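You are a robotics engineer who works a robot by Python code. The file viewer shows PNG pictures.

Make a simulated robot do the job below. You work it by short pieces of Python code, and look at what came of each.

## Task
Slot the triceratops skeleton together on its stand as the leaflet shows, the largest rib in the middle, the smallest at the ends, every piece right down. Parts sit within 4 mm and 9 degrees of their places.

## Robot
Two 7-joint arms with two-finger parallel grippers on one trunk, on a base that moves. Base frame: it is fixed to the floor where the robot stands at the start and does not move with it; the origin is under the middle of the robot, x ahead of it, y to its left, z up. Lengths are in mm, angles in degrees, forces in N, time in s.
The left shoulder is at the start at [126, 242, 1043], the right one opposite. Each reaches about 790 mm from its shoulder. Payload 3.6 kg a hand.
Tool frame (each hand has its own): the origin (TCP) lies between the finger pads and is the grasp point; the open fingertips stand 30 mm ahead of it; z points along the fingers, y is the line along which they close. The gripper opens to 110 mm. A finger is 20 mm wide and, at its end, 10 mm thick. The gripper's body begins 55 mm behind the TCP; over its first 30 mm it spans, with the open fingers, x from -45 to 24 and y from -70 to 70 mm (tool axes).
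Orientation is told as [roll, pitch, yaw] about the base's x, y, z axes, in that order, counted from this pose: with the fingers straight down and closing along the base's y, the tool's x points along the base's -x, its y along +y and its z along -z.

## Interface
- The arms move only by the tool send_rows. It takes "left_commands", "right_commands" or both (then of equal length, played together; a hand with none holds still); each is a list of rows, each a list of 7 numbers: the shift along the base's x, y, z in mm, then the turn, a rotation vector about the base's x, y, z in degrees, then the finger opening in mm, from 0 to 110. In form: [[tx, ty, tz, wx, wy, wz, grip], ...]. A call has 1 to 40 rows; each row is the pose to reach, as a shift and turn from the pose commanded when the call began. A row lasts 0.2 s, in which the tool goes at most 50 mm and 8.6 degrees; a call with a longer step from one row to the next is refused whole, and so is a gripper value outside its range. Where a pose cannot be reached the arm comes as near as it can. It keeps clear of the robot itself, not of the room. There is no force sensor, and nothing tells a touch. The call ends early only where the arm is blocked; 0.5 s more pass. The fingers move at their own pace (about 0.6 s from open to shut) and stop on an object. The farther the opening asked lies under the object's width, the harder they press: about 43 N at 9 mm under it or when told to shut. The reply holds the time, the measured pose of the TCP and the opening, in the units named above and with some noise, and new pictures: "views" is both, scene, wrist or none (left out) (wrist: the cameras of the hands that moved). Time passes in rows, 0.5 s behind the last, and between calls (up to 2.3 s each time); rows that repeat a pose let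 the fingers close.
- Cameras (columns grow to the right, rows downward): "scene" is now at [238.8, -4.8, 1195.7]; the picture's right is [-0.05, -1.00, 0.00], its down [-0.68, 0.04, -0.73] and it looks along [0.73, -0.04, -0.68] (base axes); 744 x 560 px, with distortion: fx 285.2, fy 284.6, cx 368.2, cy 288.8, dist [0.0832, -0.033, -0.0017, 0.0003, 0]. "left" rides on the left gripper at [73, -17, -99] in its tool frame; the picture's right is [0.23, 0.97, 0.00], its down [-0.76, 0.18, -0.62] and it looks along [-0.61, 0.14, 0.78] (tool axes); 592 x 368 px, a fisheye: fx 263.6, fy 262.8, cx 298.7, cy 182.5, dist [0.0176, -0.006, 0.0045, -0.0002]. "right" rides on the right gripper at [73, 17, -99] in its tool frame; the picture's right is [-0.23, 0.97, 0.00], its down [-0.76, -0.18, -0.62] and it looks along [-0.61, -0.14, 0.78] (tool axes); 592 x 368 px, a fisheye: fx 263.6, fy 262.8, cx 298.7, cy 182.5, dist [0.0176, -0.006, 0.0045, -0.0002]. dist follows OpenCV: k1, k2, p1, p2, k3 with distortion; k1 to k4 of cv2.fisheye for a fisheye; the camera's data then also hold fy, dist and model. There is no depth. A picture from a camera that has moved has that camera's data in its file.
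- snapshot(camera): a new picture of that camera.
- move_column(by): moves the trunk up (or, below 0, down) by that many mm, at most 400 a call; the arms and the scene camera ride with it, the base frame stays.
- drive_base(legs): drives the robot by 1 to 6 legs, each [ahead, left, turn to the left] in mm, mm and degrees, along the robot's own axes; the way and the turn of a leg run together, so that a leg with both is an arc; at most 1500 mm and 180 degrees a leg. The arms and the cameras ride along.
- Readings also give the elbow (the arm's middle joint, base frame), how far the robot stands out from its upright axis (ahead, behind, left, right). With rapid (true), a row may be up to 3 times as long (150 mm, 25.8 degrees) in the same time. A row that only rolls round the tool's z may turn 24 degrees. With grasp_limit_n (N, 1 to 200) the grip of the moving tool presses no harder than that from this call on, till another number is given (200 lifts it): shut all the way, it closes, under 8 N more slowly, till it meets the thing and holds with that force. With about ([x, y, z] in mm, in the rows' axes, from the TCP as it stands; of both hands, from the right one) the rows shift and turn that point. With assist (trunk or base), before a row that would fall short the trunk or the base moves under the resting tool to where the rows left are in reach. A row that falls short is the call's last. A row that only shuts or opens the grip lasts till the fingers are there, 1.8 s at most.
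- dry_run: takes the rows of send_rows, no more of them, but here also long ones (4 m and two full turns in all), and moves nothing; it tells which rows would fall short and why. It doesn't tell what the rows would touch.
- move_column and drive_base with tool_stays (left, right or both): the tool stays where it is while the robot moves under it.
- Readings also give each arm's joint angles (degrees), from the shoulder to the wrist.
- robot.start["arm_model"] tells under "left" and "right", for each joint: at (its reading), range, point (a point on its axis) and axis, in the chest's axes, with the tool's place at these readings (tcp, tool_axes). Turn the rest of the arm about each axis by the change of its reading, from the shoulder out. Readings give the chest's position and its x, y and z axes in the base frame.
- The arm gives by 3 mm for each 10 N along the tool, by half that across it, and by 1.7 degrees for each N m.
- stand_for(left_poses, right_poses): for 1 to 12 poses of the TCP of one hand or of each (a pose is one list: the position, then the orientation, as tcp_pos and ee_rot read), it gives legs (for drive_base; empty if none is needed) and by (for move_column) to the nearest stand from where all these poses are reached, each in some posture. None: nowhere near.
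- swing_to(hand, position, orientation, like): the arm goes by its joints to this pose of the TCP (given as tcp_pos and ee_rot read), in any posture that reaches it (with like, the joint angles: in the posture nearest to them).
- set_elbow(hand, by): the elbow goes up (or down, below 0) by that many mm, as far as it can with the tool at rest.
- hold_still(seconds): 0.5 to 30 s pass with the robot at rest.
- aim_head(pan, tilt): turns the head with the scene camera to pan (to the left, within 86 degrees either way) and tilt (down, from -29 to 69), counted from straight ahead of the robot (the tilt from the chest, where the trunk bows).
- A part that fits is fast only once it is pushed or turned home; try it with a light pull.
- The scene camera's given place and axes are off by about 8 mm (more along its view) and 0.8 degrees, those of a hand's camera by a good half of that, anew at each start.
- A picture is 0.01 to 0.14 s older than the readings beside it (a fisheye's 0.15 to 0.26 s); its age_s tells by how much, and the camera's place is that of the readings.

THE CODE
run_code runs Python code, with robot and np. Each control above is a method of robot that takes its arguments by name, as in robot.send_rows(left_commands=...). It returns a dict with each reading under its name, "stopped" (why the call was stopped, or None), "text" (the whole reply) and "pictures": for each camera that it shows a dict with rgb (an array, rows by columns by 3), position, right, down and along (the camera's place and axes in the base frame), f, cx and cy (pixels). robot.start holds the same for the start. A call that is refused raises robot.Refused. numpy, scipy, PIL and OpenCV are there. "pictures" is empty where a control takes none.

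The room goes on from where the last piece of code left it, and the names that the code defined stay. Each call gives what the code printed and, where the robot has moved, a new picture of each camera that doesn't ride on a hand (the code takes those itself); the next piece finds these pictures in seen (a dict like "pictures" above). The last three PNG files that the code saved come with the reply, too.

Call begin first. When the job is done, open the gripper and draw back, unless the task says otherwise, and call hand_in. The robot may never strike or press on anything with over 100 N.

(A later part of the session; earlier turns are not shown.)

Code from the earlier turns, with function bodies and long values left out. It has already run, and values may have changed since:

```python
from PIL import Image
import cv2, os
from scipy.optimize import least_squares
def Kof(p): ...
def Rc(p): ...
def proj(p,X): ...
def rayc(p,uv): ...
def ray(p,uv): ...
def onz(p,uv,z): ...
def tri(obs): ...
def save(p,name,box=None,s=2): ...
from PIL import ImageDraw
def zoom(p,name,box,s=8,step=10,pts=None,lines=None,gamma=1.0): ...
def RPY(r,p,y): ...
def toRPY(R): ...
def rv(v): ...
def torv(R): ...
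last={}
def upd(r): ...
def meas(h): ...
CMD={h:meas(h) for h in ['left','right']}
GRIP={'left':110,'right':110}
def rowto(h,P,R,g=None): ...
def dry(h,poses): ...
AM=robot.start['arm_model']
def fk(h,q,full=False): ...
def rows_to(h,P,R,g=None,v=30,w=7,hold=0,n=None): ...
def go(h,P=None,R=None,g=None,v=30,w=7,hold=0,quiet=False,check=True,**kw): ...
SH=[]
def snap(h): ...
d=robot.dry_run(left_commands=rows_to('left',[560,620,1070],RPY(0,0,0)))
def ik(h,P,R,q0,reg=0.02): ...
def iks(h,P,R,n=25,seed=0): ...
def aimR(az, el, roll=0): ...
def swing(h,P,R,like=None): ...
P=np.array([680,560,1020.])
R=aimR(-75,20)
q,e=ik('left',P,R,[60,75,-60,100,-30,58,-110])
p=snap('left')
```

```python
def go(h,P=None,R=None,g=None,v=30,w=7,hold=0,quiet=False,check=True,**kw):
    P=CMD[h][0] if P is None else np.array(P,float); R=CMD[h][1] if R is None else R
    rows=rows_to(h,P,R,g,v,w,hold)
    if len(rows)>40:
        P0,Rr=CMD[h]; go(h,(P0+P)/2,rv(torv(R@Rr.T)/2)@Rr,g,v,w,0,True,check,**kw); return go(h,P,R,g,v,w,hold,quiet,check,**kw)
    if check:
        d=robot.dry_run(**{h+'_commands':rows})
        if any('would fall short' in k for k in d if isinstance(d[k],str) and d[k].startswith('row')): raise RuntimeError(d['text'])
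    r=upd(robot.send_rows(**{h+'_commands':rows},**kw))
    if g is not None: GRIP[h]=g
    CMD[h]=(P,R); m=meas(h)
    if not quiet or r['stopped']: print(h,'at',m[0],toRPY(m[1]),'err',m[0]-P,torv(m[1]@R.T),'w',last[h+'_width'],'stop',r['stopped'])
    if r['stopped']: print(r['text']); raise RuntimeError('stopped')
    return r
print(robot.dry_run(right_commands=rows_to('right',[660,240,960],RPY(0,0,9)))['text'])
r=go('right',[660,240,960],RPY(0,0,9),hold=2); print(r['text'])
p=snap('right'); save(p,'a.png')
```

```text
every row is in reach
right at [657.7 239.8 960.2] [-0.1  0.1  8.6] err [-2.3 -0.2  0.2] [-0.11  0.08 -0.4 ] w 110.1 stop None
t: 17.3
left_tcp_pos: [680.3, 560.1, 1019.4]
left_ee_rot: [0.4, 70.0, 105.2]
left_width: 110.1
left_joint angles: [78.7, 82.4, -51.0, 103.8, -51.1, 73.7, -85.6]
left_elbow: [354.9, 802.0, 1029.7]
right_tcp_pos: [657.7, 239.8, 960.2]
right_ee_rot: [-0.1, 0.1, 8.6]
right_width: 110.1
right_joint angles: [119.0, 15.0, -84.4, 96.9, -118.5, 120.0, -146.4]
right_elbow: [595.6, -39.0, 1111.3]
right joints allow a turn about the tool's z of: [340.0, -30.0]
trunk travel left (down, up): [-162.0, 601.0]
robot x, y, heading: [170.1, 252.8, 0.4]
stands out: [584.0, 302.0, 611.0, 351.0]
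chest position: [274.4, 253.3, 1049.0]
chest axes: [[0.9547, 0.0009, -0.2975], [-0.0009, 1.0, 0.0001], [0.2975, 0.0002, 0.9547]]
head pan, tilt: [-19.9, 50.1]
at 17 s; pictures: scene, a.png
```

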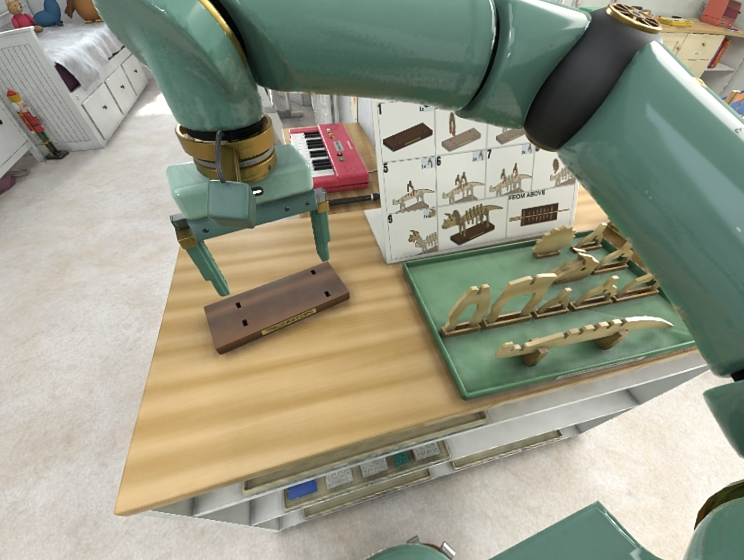

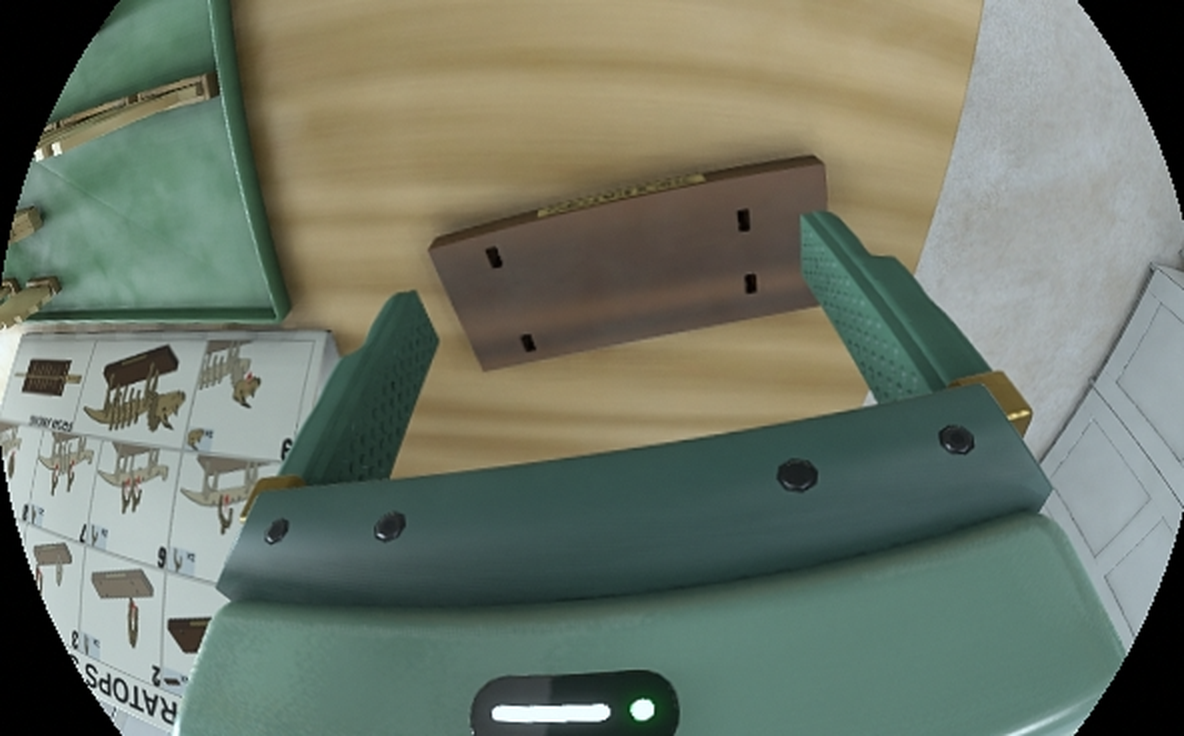

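```python
calR=[SH[-1]]
poses=[([690,250,900],(0,0,9)),([700,200,885],(0,0,9)),([690,300,885],(0,0,9)),([690,290,900],(0,0,-35)),([720,300,900],(0,0,-81)),([725,240,890],(0,0,-81)),([720,230,920],(0,0,-130)),
 ([700,280,920],(0,0,-60)),([660,250,890],(0,-25,-10)),([680,230,900],(20,-10,-10)),([670,270,900],(-15,-10,9)),([640,250,940],(0,0,9))]
for P,a in poses:
    try:
        go('right',P,RPY(*a),hold=3); calR.append(snap('right'))
    except RuntimeError as e: print(P,a,e)
def sheet(ps,name,cols=3,s=1):
    ims=[p['rgb'] if isinstance(p,dict) else np.array(p) for p in ps]; h,w=ims[0].shape[:2]
    rows=(len(ims)+cols-1)//cols; a=np.zeros((rows*h,cols*w,3),np.uint8)
    for i,m in enumerate(ims): a[i//cols*h:i//cols*h+m.shape[0],i%cols*w:i%cols*w+m.shape[1]]=m[:h,:w]
    save(a,name,s=s)
sheet(calR[1:],'a.png')
```

```text
right at [690.5 247.  900.7] [-0.1  0.1  8.6] err [ 0.5 -3.   0.7] [-0.11  0.08 -0.4 ] w 110.1 stop None
right at [698.  198.4 887.2] [-0.   0.1  8.6] err [-2.  -1.6  2.2] [-0.02  0.1  -0.4 ] w 110.1 stop None
right at [688.3 299.6 886.3] [-0.1  0.1  8.6] err [-1.7 -0.4  1.3] [-0.11  0.08 -0.4 ] w 110.1 stop None
right at [689.4 289.2 900.7] [  0.   -0.2 -35.2] err [-0.6 -0.8  0.7] [-0.12 -0.16 -0.2 ] w 110.1 stop None
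right at [719.2 299.3 899.2] [  0.    0.  -81.1] err [-0.8 -0.7 -0.8] [ 0.   0.  -0.1] w 110.1 stop None
right at [724.4 238.3 891.7] [  0.1   0.1 -81.1] err [-0.6 -1.7  1.7] [ 0.11 -0.08 -0.1 ] w 110.1 stop None
right at [718.8 228.8 919.3] [  -0.1    0.  -130.1] err [-1.2 -1.2 -0.7] [ 0.06  0.08 -0.1 ] w 110.1 stop None
right at [699.5 279.1 920.3] [ -0.1  -0.1 -59.9] err [-0.5 -0.9  0.3] [-0.14  0.04  0.1 ] w 110.1 stop None
right at [659.9 249.3 890.6] [ -0.1 -24.8 -10. ] err [-0.1 -0.7  0.6] [-0.05  0.21 -0.04] w 110.1 stop None
right at [678.9 229.  900. ] [ 20.  -10.  -10.1] err [-1.1 -1.   0. ] [ 0.   0.  -0.1] w 110.1 stop None
right at [670.5 268.7 901.5] [-14.9  -9.8   8.8] err [ 0.5 -1.3  1.5] [ 0.07  0.21 -0.18] w 110.1 stop None
right at [639.2 248.6 940. ] [-0.1 -0.2  8.8] err [-0.8 -1.4  0. ] [-0.07 -0.21 -0.2 ] w 110.1 stop None
at 39 s; pictures: scene, a.png
```

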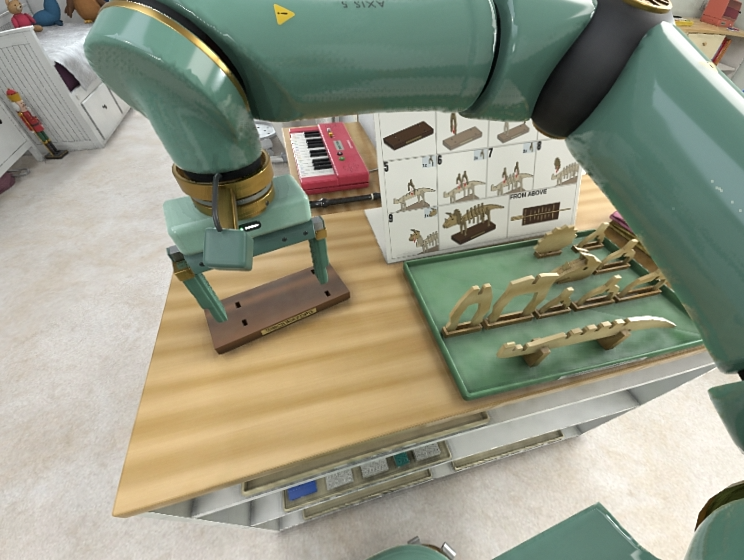

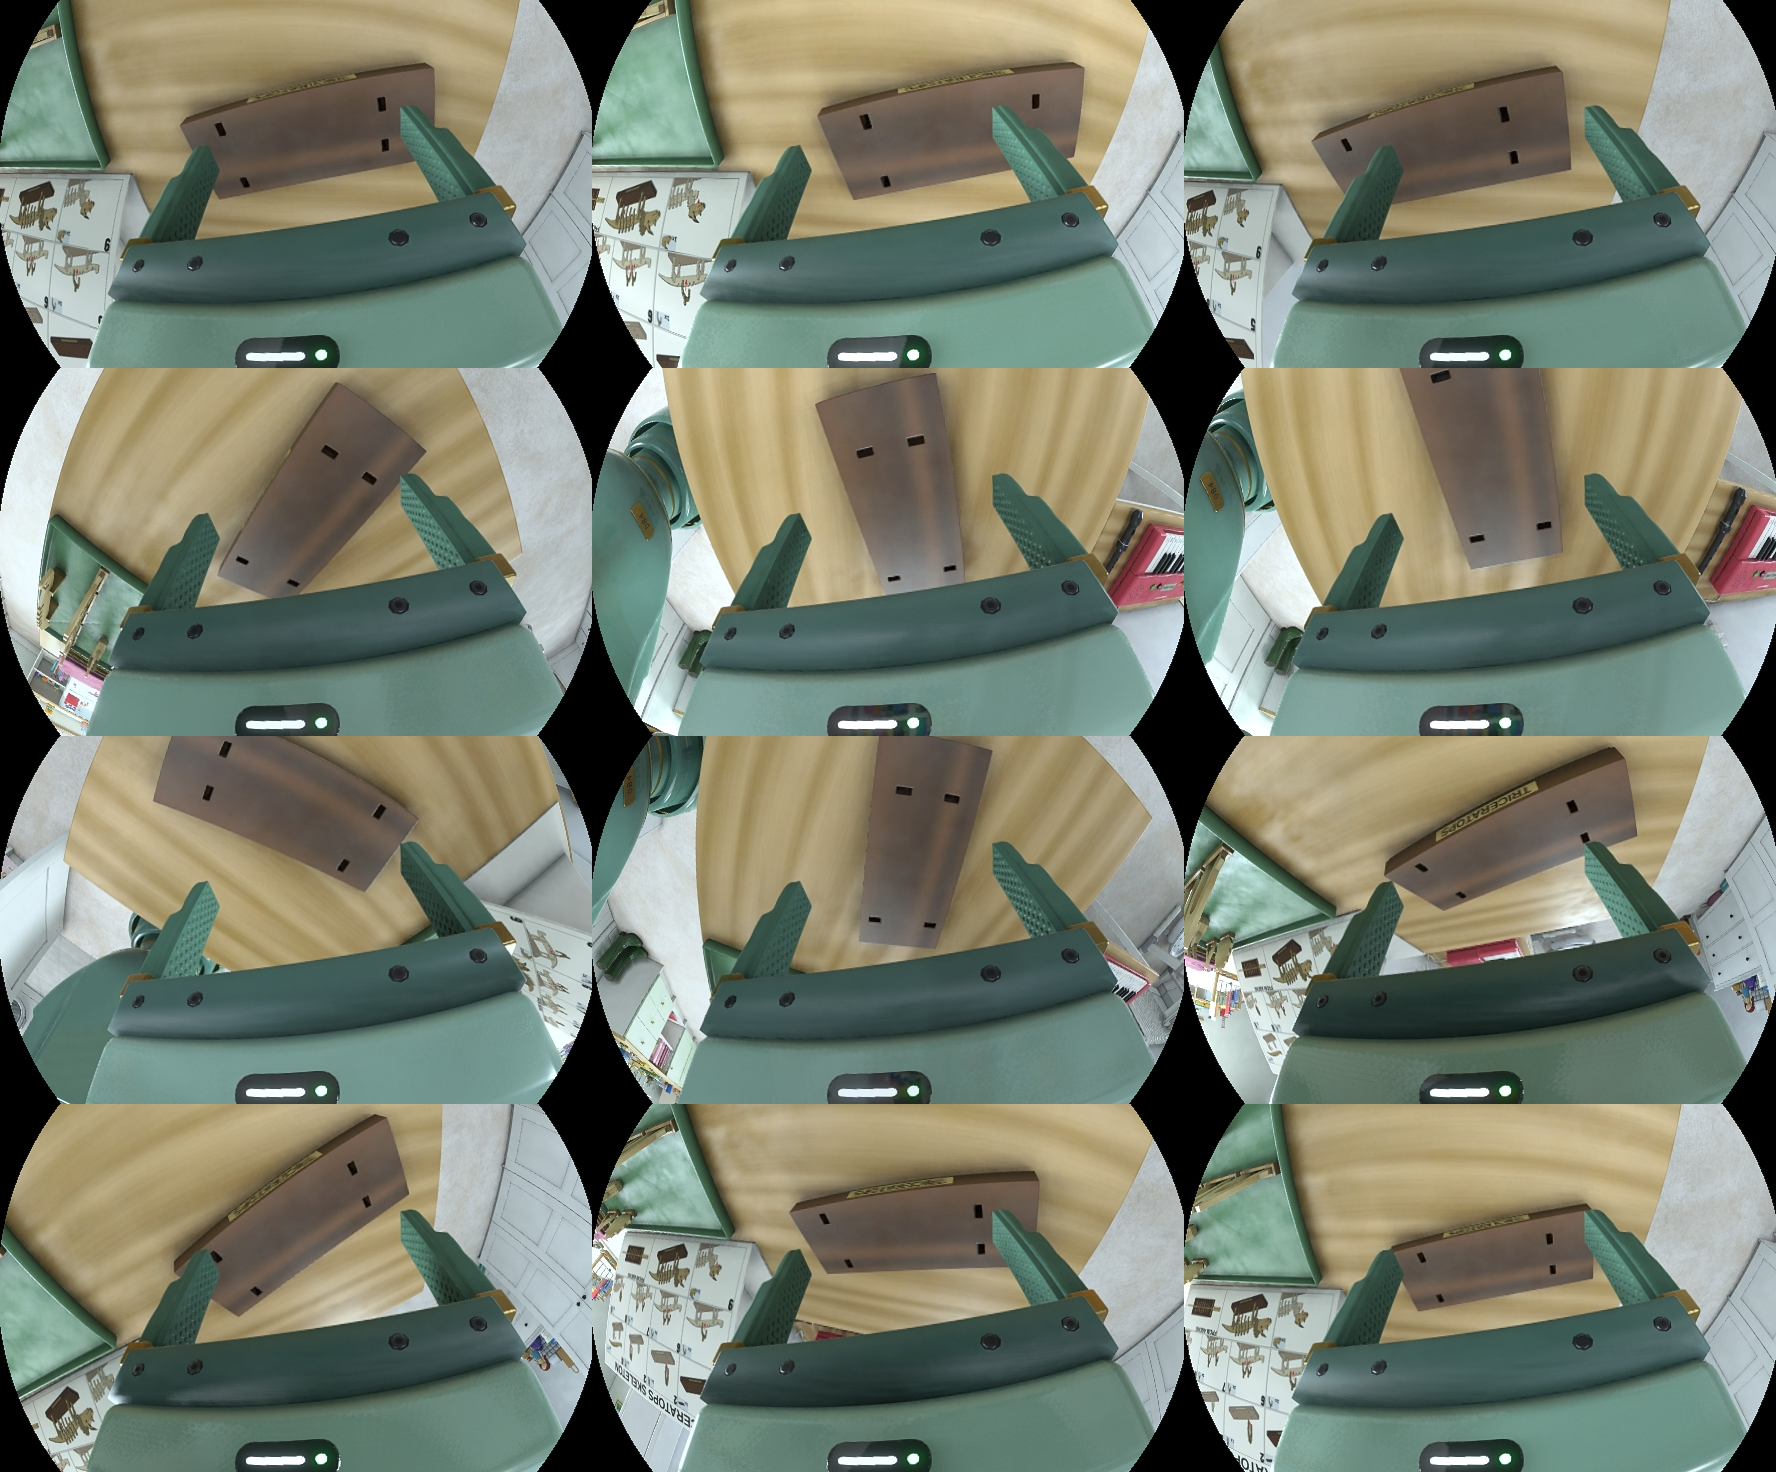

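```python
from scipy import ndimage as ndi
def blob(p,uv,rad=14):
    g=p['rgb'].astype(float).mean(2); u,v=int(round(uv[0])),int(round(uv[1]))
    if u<8 or v<8 or u>g.shape[1]-8 or v>g.shape[0]-8: return None
    x0,y0=max(0,u-rad),max(0,v-rad); w=g[y0:v+rad+1,x0:u+rad+1]
    bg=np.median(w); lo=np.percentile(w,1.5)
    if bg-lo<25: return None
    m=w<(bg+lo)/2; lab,n=ndi.label(m)
    if n==0: return None
    cs=ndi.center_of_mass(m,lab,range(1,n+1)); sz=ndi.sum(m,lab,range(1,n+1))
    sc_=[np.hypot(c[1]+x0-uv[0],c[0]+y0-uv[1])+(100 if s<8 else 0) for c,s in zip(cs,sz)]
    i=int(np.argmin(sc_)); mm=ndi.binary_dilation(lab==i+1,iterations=2)
    if mm[0].any() or mm[-1].any() or mm[:,0].any() or mm[:,-1].any(): return None
    ring=ndi.binary_dilation(mm,iterations=2)&~mm
    c=p['rgb'][y0:v+rad+1,x0:u+rad+1].astype(float)[ring]
    if ((c[:,1]-c[:,0])>8).mean()>0.03: return None
    bg=np.median(w[ring]); a=np.clip((bg-w)/(bg-lo)*1.6-0.3,0,1)*mm
    yy,xx=np.indices(w.shape); return np.array([(a*xx).sum()/a.sum()+x0,(a*yy).sum()/a.sum()+y0])
p=calR[1]
H0=np.array([tri([(calR[0],a),(calR[1],b),(calR[5],c)])[0] for a,b,c in [((371.5,110),(381,104),(273,84)),((375,142),(385,145),(323,72)),((246.5,128.5),(221,129),(302,211)),((264,171.5),(245,182),(358,200))]])
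print(H0)
CAL={'right':np.zeros(6),'left':np.zeros(6),'scene':np.zeros(6)}
def cor(p,c=None):
    c=CAL[p['cam']] if c is None else c
    q=dict(p); R=Rc(p); q['position']=p['position']+R.T@c[:3]; Rn=rv(c[3:])@R
    q['right'],q['down'],q['along']=Rn; return q
def getobs(ps,H,rad=14):
    obs=[]
    for i,p in enumerate(ps):
        for j,uv in enumerate(proj(cor(p),H)):
            b=blob(p,uv,rad)
            if b is not None: obs.append((i,j,b))
    return obs
obs=getobs(calR,H0,18); print(len(obs))
def res(x):
    H=x[6:].reshape(-1,3); cs=[cor(p,x[:6]) for p in calR]
    return np.concatenate([proj(cs[i],H[j])[0]-b for i,j,b in obs])
s=least_squares(res,np.r_[np.zeros(6),H0.ravel()],loss='soft_l1',f_scale=0.7)
print(s.x[:6]);print(s.x[6:].reshape(-1,3)); print(np.sqrt((s.fun**2).mean()))
for (i,j,b),e in zip(obs,s.fun.reshape(-1,2)): print(i,j,e,end='; ')
print(np.sqrt(np.diag(np.linalg.inv(s.jac.T@s.jac)))*0.5)
```

```text
[[698.91 315.23 797.63]
 [738.62 322.16 798.96]
 [712.49 176.33 797.07]
 [772.82 187.17 797.33]]
46
[-4.67  5.54 -2.04 -0.2  -0.8   0.46]
[[697.9  313.2  804.83]
 [737.3  320.5  805.44]
 [713.17 175.89 803.7 ]
 [772.42 187.12 804.06]]
0.6061141886483515
0 0 [ 0.11 -0.09]; 0 1 [ 0.26 -0.02]; 0 2 [-0.28  0.25]; 0 3 [-0.07  0.21]; 1 0 [-0.49 -0.18]; 1 1 [-0.2  -0.34]; 1 2 [ 0.38 -0.35]; 1 3 [ 0.25 -0.5 ]; 2 0 [0.4  1.71]; 2 2 [0.3 1.9]; 2 3 [0.45 1.69]; 3 0 [ 0.   -0.07]; 3 1 [0.07 0.38]; 3 2 [-0.47 -0.03]; 4 0 [-0.51  0.32]; 4 1 [-0.67  0.4 ]; 4 2 [-0.46  0.48]; 4 3 [-0.67  0.34]; 5 0 [-0.04 -1.65]; 5 1 [ 0.35 -1.53]; 5 2 [ 0.04 -0.65]; 5 3 [ 0.23 -0.74]; 6 2 [-0.45 -0.91]; 6 3 [-0.13 -1.24]; 7 0 [0.04 1.03]; 7 1 [-0.17  1.04]; 7 2 [0.45 0.67]; 7 3 [-0.04  0.66]; 8 0 [ 0.62 -0.38]; 8 1 [ 0.38 -0.14]; 8 2 [ 0.94 -0.01]; 8 3 [ 0.55 -0.16]; 9 0 [0.45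 0.06]; 9 2 [ 0.21 -0.02]; 9 3 [-0.05  0.26]; 10 0 [-0.1   0.62]; 10 1 [0.12 0.56]; 10 3 [-0.64  0.45]; 11 0 [-0.64 -1.22]; 11 1 [-0.48 -0.93]; 11 2 [-0.4  -0.78]; 11 3 [-0.53 -0.62]; 12 0 [ 0.14 -0.1 ]; 12 1 [0.42 0.12]; 12 2 [ 0.06 -0.1 ]; 12 3 [0.09 0.04]; [0.78 1.02 0.8  0.2  0.17 0.2  0.3  0.31 0.75 0.38 0.37 0.84 0.38 0.32 0.72 0.43 0.4  0.75]
at 39 s; pictures: none, as the robot has not moved
```

```python
CAL['right']=s.x[:6].copy(); H=s.x[6:].reshape(-1,3).copy()
def rect(p,O,U,V,ur,vr,s=6,interp=cv2.INTER_CUBIC):
    # plane picture: columns along U (ur), rows along -V (top is vr[1])
    us=np.arange(ur[0],ur[1],1/s)+.5/s; vs=np.arange(vr[1],vr[0],-1/s)-.5/s
    uu,vv=np.meshgrid(us,vs); X=np.array(O)+uu.reshape(-1,1)*np.array(U)+vv.reshape(-1,1)*np.array(V)
    m=proj(p,X).astype(np.float32).reshape(len(vs),len(us),2)
    return cv2.remap(p['rgb'],m[...,0],m[...,1],interp)
def grid(a,ur,vr,s=6,step=10,polys=None,gamma=1.0,col=(255,0,0)):
    if gamma!=1: a=(255*(a/255.)**gamma).astype(np.uint8)
    im=Image.fromarray(a); d=ImageDraw.Draw(im); T=lambda u,v:((u-ur[0])*s-.5,(vr[1]-v)*s-.5)
    us=range(int(np.ceil(ur[0]/step))*step,int(ur[1])+1,step); vs=range(int(np.ceil(vr[0]/step))*step,int(vr[1])+1,step)
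    for u in us:
        x=T(u,0)[0]; d.text((x-6,1),str(u),fill=col)
        for v in vs:
            y=T(u,v)[1]; d.line([(x-2,y),(x+2,y)],fill=col); d.line([(x,y-2),(x,y+2)],fill=col)
    for v in vs: d.text((1,T(0,v)[1]-5),str(v),fill=col)
    for P in polys or []: d.line([T(*q) for q in P],fill=(0,255,255),width=1)
    return np.array(im)
F=(H[0]+H[1])/2;Hm=(H[2]+H[3])/2; print(F,Hm,np.linalg.norm(F-Hm),np.linalg.norm(H[0]-H[1]),np.linalg.norm(H[2]-H[3]))
az=np.degrees(np.arctan2(*(F-Hm)[1::-1])); print(az)
O=(F+Hm)/2; O[2]=804.5
U=-np.array([np.cos(np.radians(az)),np.sin(np.radians(az)),0]); V=np.cross([0,0,1],U)
ims=[grid(rect(cor(calR[i]),O,U,V,(-125,115),(-60,55),6),(-125,115),(-60,55),6,gamma=0.7) for i in (1,5)]
sheet(ims,'a.png',cols=1)
```

```text
[717.6  316.85 805.13] [742.8  181.51 803.88] 137.67391189735363 40.080470493218215 60.30827337054148
100.5454335843337
at 39 s; pictures: a.png
```

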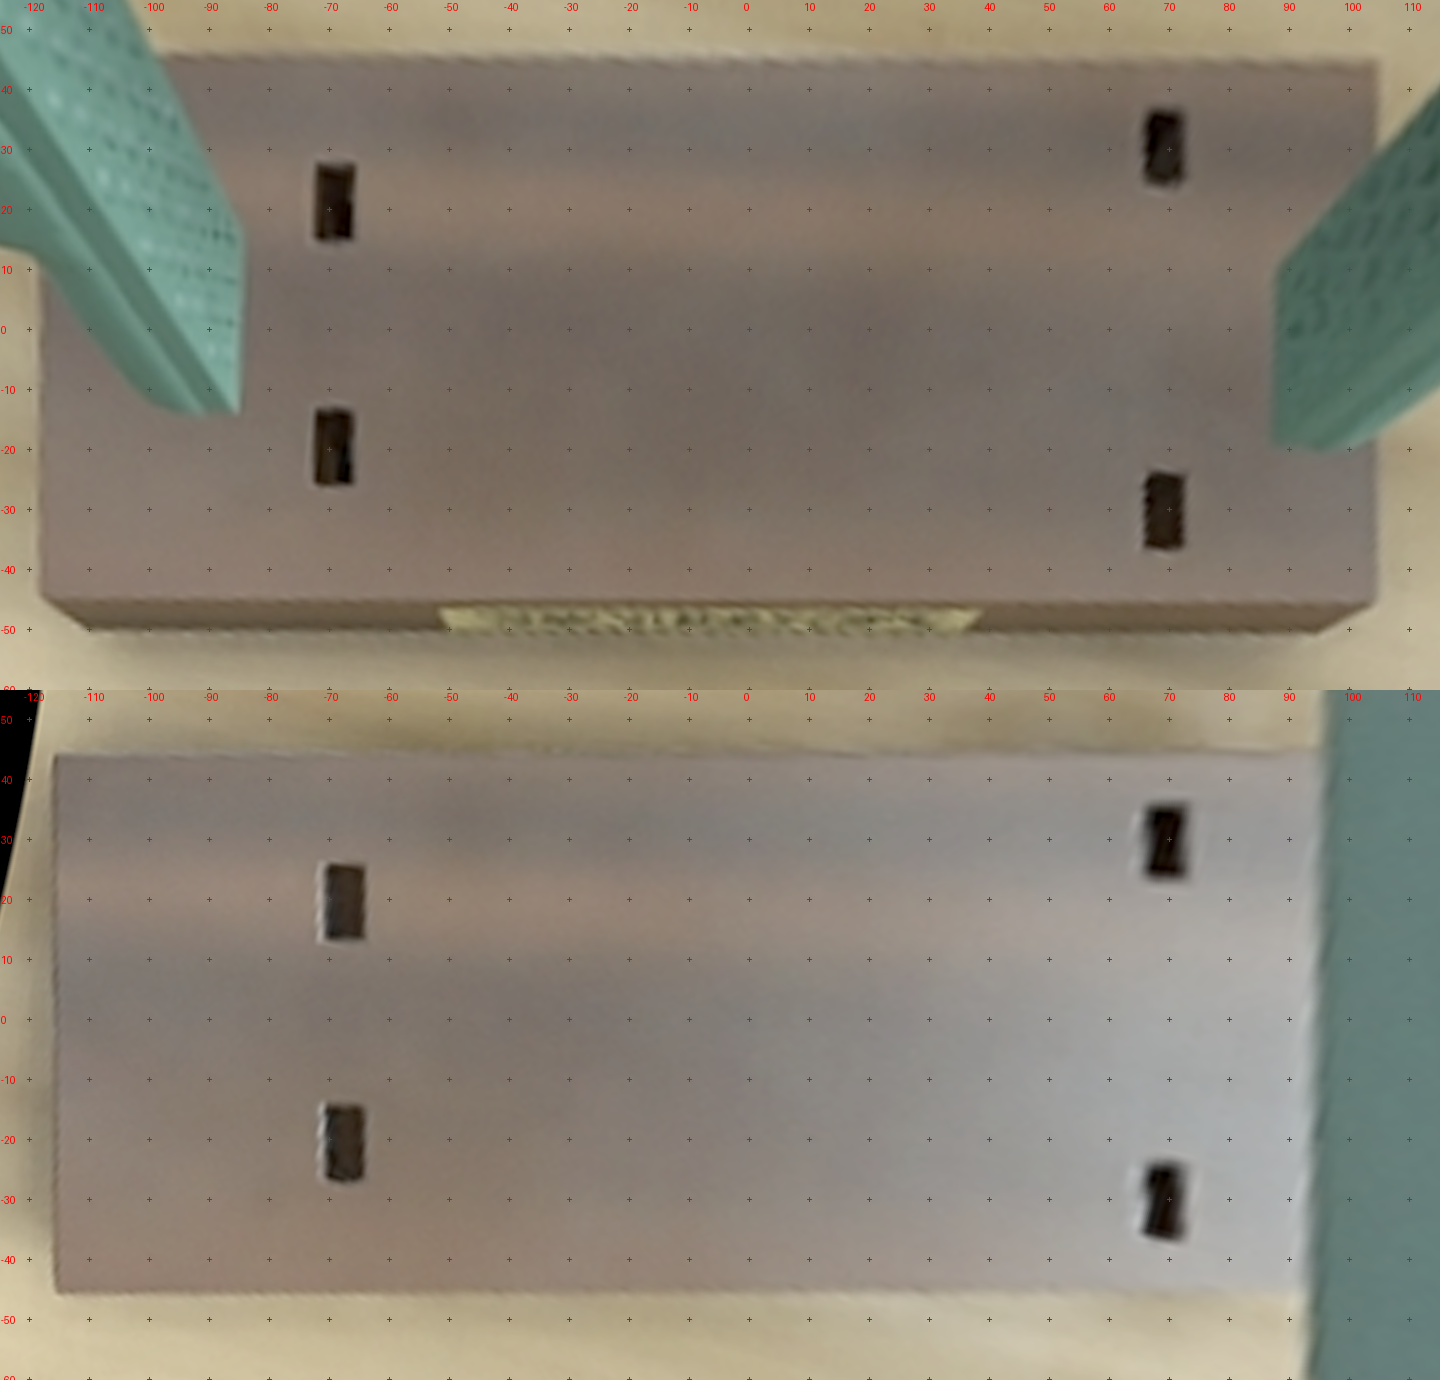

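```python
go('right',[600,120,980],RPY(0,0,-6))
tray=[]
for P in [[540,-20,965],[530,-130,965],[520,-260,965]]:
    go('right',P,RPY(0,0,-6),hold=3); tray.append(snap('right'))
for i,p in enumerate(tray): save(p['rgb'][:260][::-1,::-1].copy(),'abc'[i]+'.png',s=2.5)
```

```text
right at [597.6 120.3 980.6] [-0.1 -0.1 -6.1] err [-2.4  0.3  0.6] [-0.11 -0.09 -0.1 ] w 110.1 stop None
right at [539.2 -19.9 966.1] [-0.1 -0.2 -6.1] err [-0.8  0.1  1.1] [-0.12 -0.19 -0.1 ] w 110.1 stop None
Traceback (most recent call last):
  File "code18", line 5, in <module>
    go('right',P,RPY(0,0,-6),hold=3); tray.append(snap('right'))
    ~~^^^^^^^^^^^^^^^^^^^^^^^^^^^^^^
  File "code14", line 9, in go
    if any('would fall short' in k for k in d if isinstance(d[k],str) and d[k].startswith('row')): raise RuntimeError(d['text'])
                                                                                                   ^^^^^^^^^^^^^^^^^^^^^^^^^^^^^
RuntimeError: right hand would fall short: row 4, 5, 6, 7 (row 4: joint 1, 7 at its end (1 is at the shoulder); short by 26.0 mm and 0.0 degrees; another posture of the arm reaches the last pose; with assist the robot looks for a place from which the rows are in reach)
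at 43 s; pictures: scene
```

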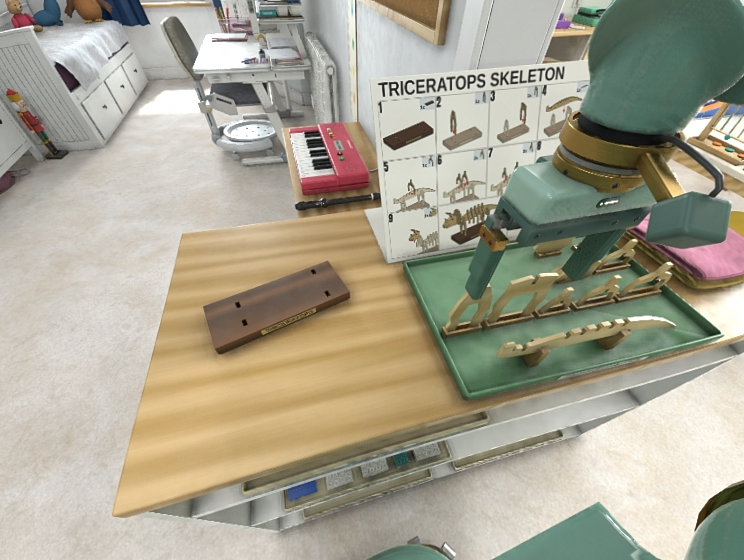

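```python
print(last['right_joint angles'],last['right_elbow'])
for P,y in [([535,-100,965],-40),([530,-200,965],-45),([525,-290,965],-60)]:
    try:
        go('right',P,RPY(0,0,y),hold=3); tray.append(snap('right')); print(last['right_joint angles'],last['right_elbow'])
    except RuntimeError as e: print(e)
for i,p in enumerate(tray[:3]): save(p['rgb'][:260][::-1,::-1].copy(),'abc'[i]+'.png',s=2.5)
```

```text
[132.8, 71.2, -89.8, 137.9, -109.8, 124.1, -148.4] [412.9, -270.9, 1095.3]
right at [ 534.2 -101.8  963.5] [  0.2   0.3 -40.1] err [-0.8 -1.8 -1.5] [ 0.35  0.1  -0.1 ] w 110.1 stop None
[134.0, 86.4, -90.7, 134.3, -120.9, 135.9, -139.8] [338.6, -297.3, 1062.2]
right at [ 528.8 -201.2  966.3] [  0.1   0.1 -44.9] err [-1.2 -1.2  1.3] [0.14 0.   0.1 ] w 110.1 stop None
[129.2, 97.7, -87.1, 123.5, -137.4, 146.8, -166.2] [280.6, -300.1, 1041.3]
right at [ 524.  -291.4  966.1] [  0.    0.3 -60.3] err [-1.  -1.4  1.1] [ 0.26  0.15 -0.3 ] w 110.1 stop None
[108.9, 102.6, -70.2, 108.9, -139.2, 143.1, -168.4] [251.6, -300.2, 1052.4]
at 48 s; pictures: scene, a.png, b.png, c.png
```

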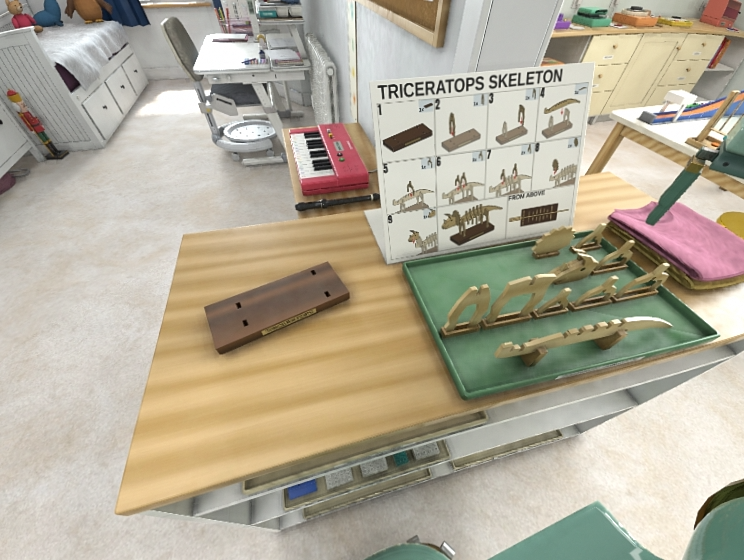

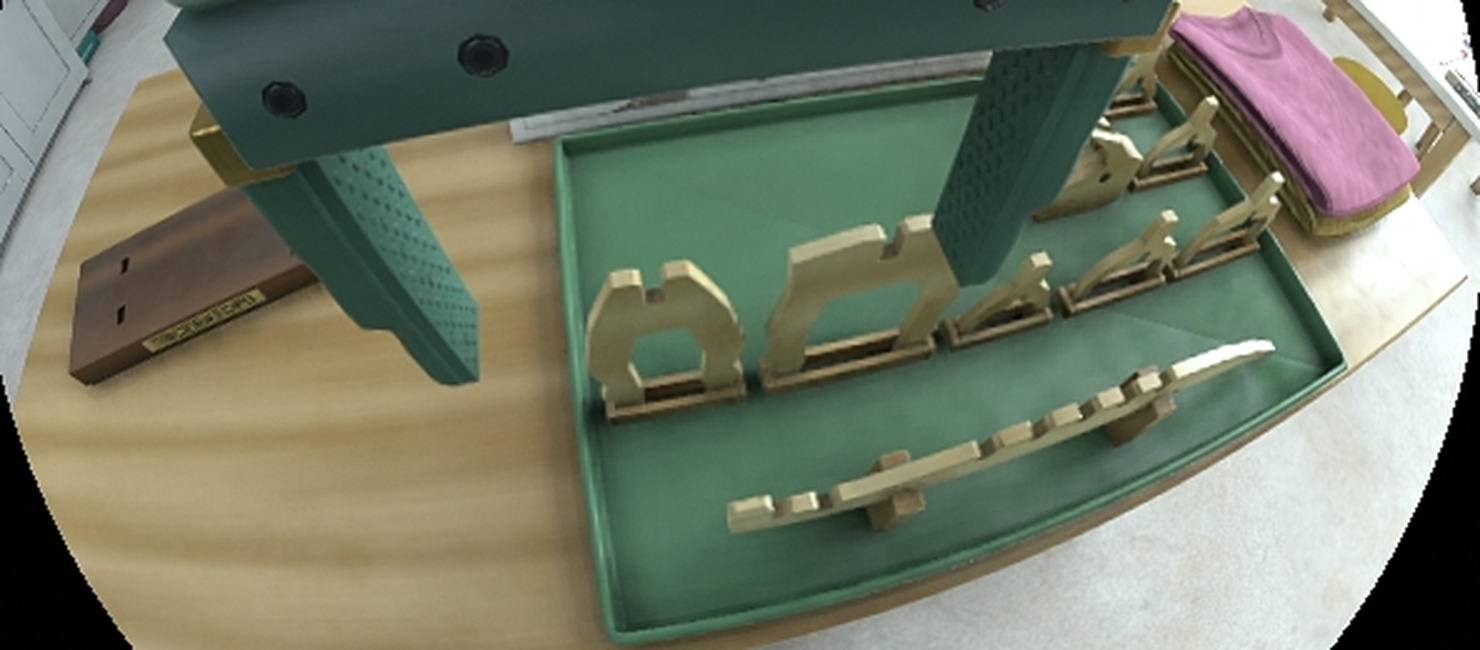

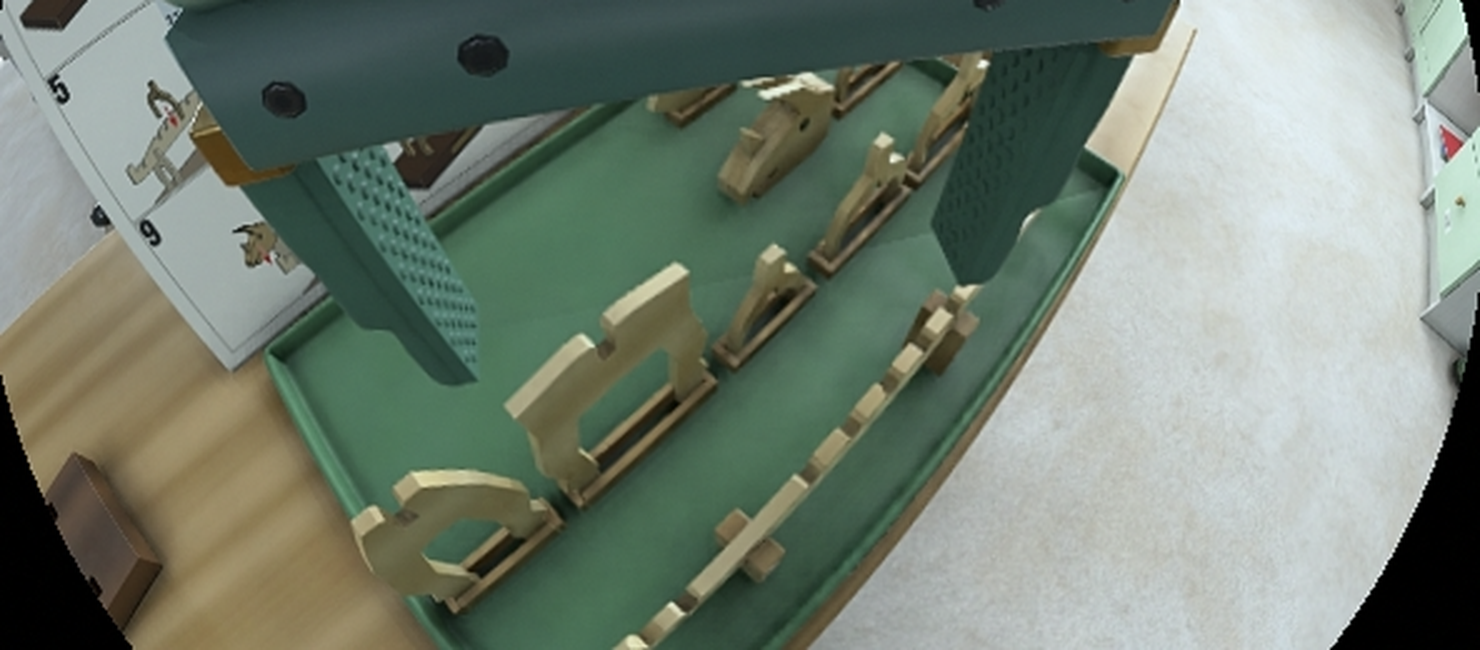

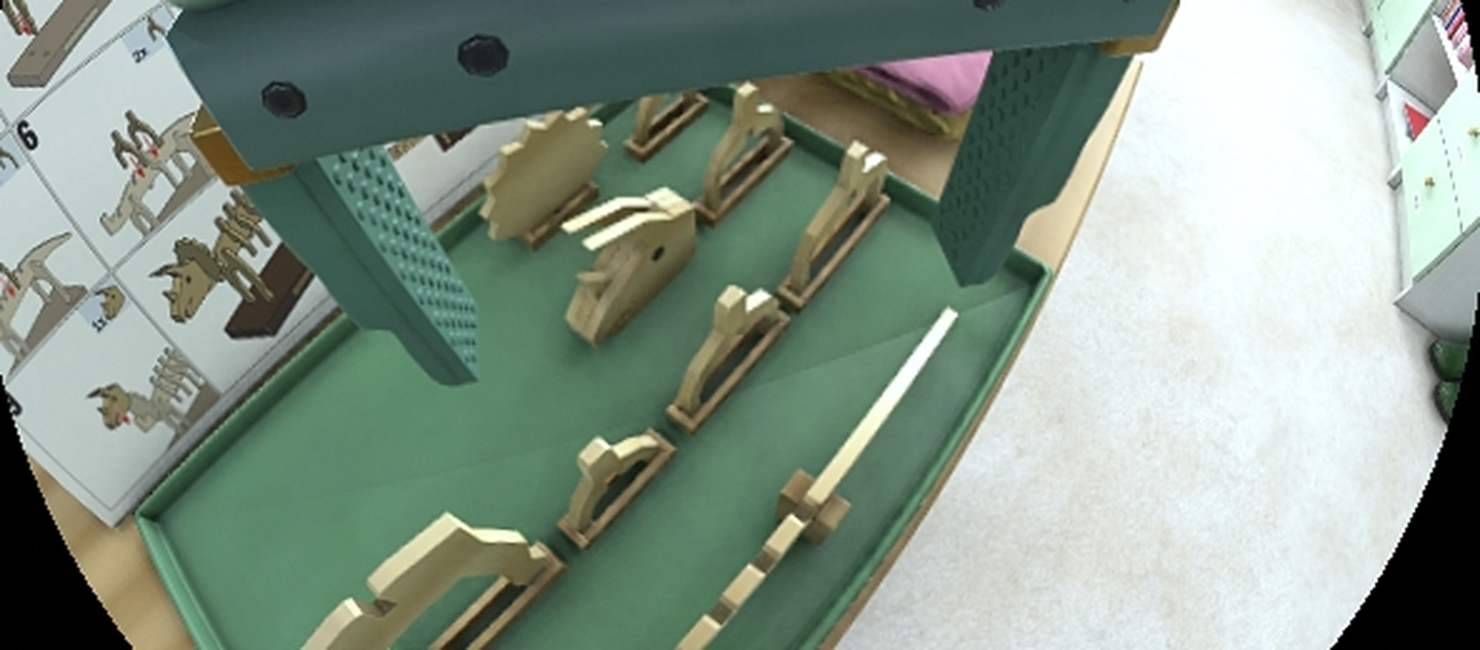

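```python
for P,y in [([590,-300,945],-96),([600,-200,945],-96),([560,-110,945],-96),([585,-30,945],-96),([560,0,935],-45)]:
    try:
        go('right',P,RPY(0,0,y),hold=3); tray.append(snap('right')); print(last['right_joint angles'],last['right_elbow'])
    except RuntimeError as e: print(e)
sheet([p['rgb'][:260][::-1,::-1] for p in tray[3:]],'a.png',cols=2,s=1.6)
```

```text
right at [ 590.2 -301.7  945.4] [ -0.3  -0.  -96.2] err [ 0.2 -1.7  0.4] [ 0.03  0.3  -0.2 ] w 110.1 stop None
[105.6, 91.8, -72.2, 97.2, -138.3, 135.1, -128.5] [310.7, -300.0, 1055.5]
right at [ 599.1 -201.9  944.2] [ -0.2  -0.1 -96.1] err [-0.9 -1.9 -0.8] [-0.08  0.21 -0.1 ] w 110.1 stop None
[104.0, 86.8, -69.9, 112.1, -133.5, 134.4, -107.6] [342.4, -296.7, 1053.1]
right at [ 558.2 -111.9  945.5] [ -0.2  -0.1 -96.1] err [-1.8 -1.9  0.5] [-0.08  0.21 -0.1 ] w 110.1 stop None
[102.8, 84.6, -66.0, 130.2, -126.5, 133.3, -85.9] [350.3, -294.5, 1054.0]
right at [584.6 -31.3 945.5] [ -0.2  -0.1 -96.1] err [-0.4 -1.3  0.5] [-0.08  0.21 -0.1 ] w 110.1 stop None
[103.2, 67.3, -64.7, 130.1, -128.8, 137.1, -71.2] [443.1, -263.7, 1042.8]
right at [558.6  -0.2 936.7] [  0.1  -0.1 -44.9] err [-1.4 -0.2  1.7] [ 0.   -0.14  0.1 ] w 110.1 stop None
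[106.8, 65.1, -69.4, 136.8, -122.8, 130.6, -109.1] [450.0, -260.7, 1049.5]
at 56 s; pictures: scene, a.png
```

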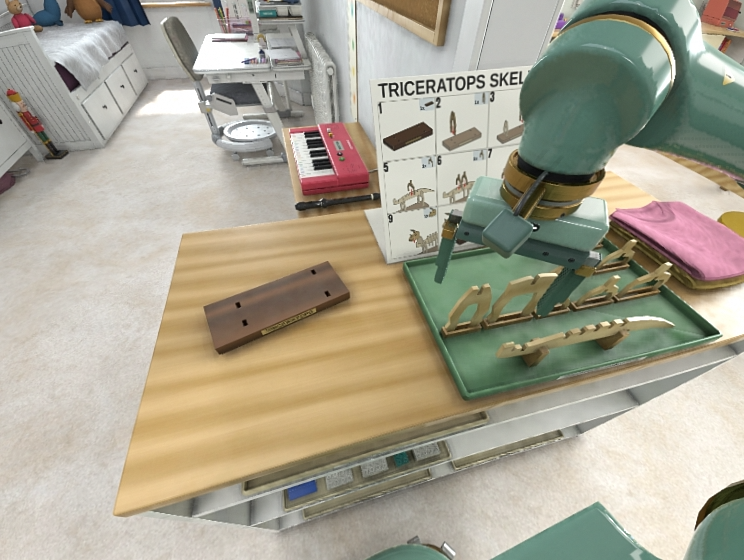

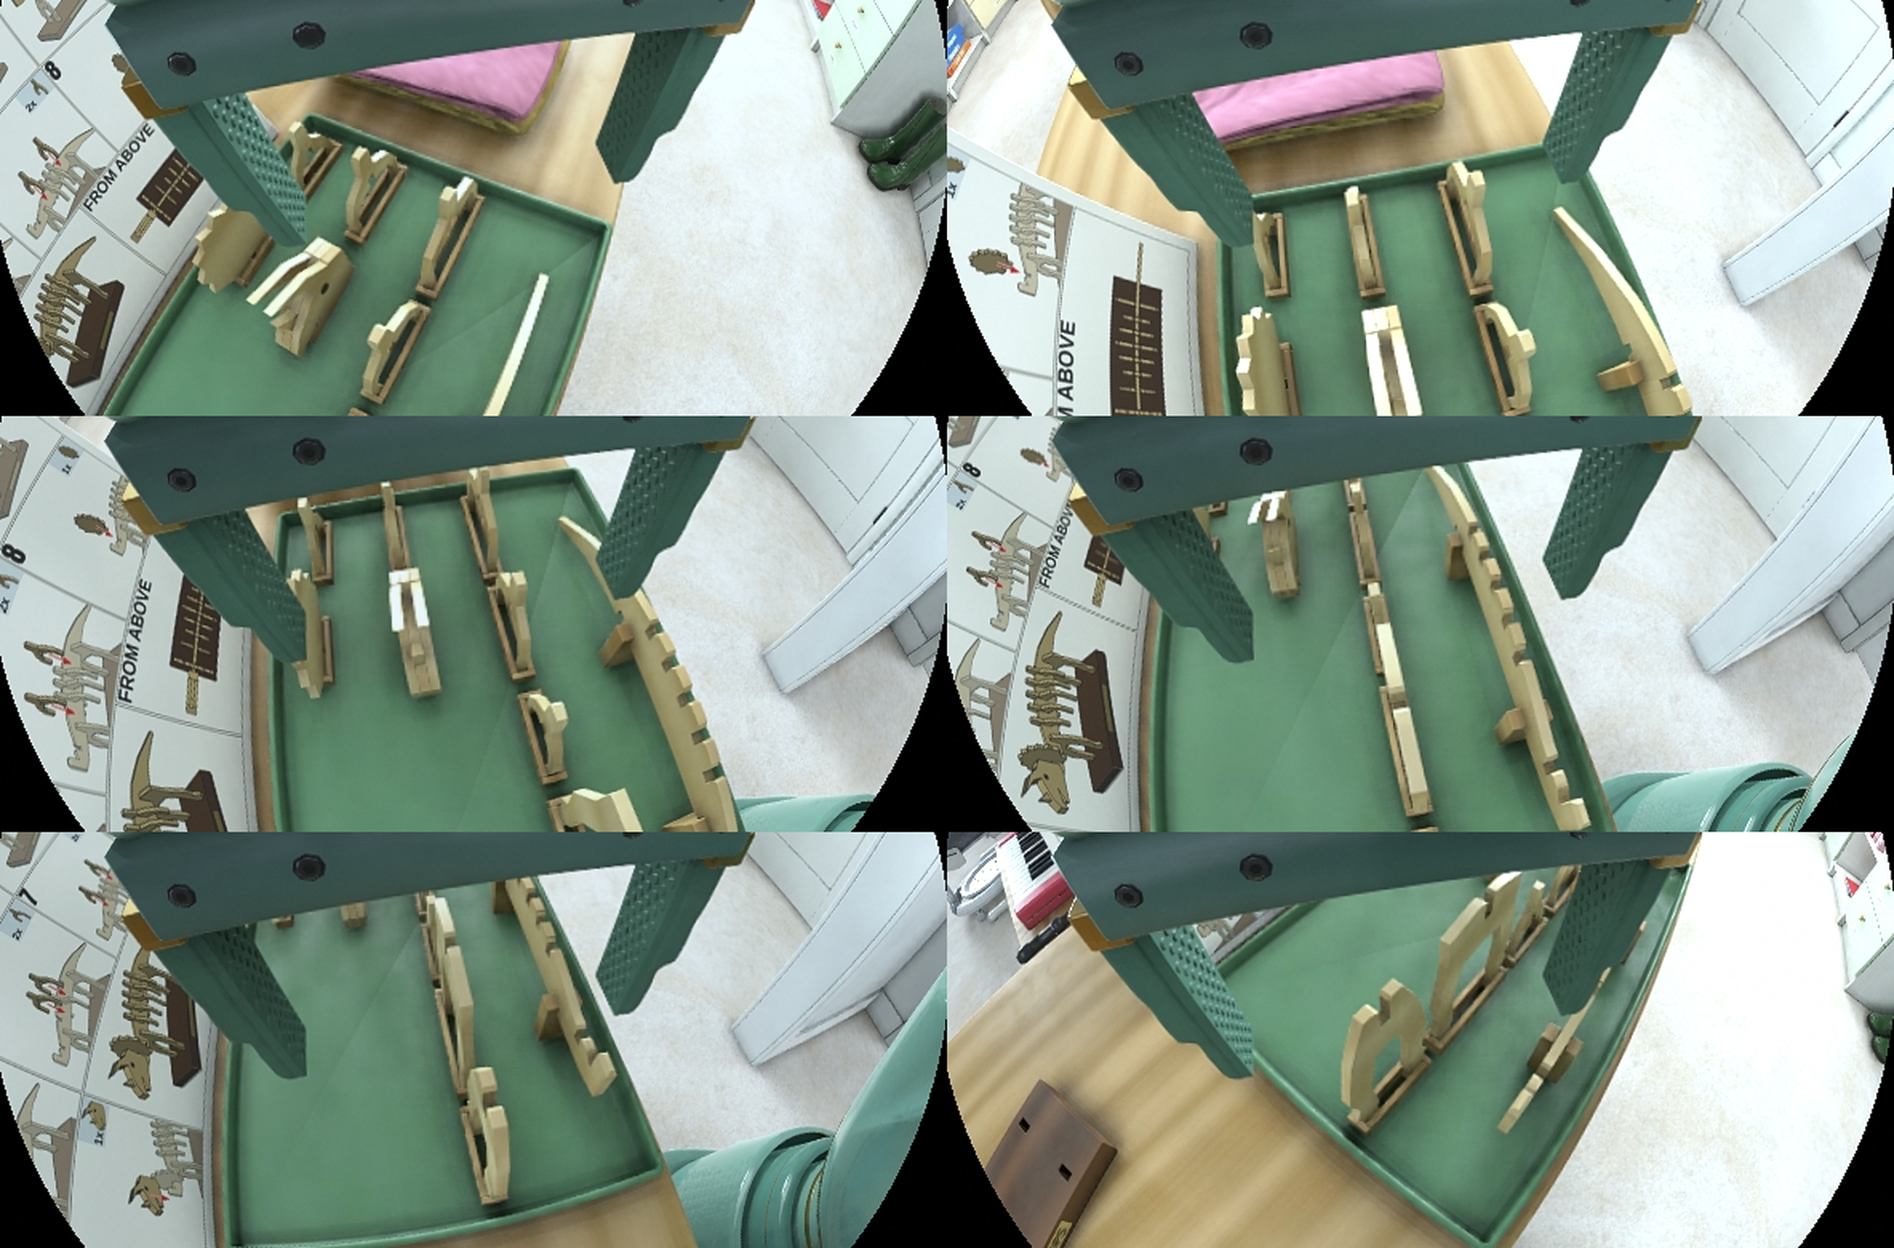

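```python
a=zoom(tray[0],None,(200,80,370,185),8); b=zoom(tray[1],None,(290,5,460,165),6); c=zoom(tray[7],None,(260,20,340,220),5)
a.save('a.png'); b.save('b.png'); c.save('c.png')
```

```text
at 56 s; pictures: a.png, b.png, c.png
```

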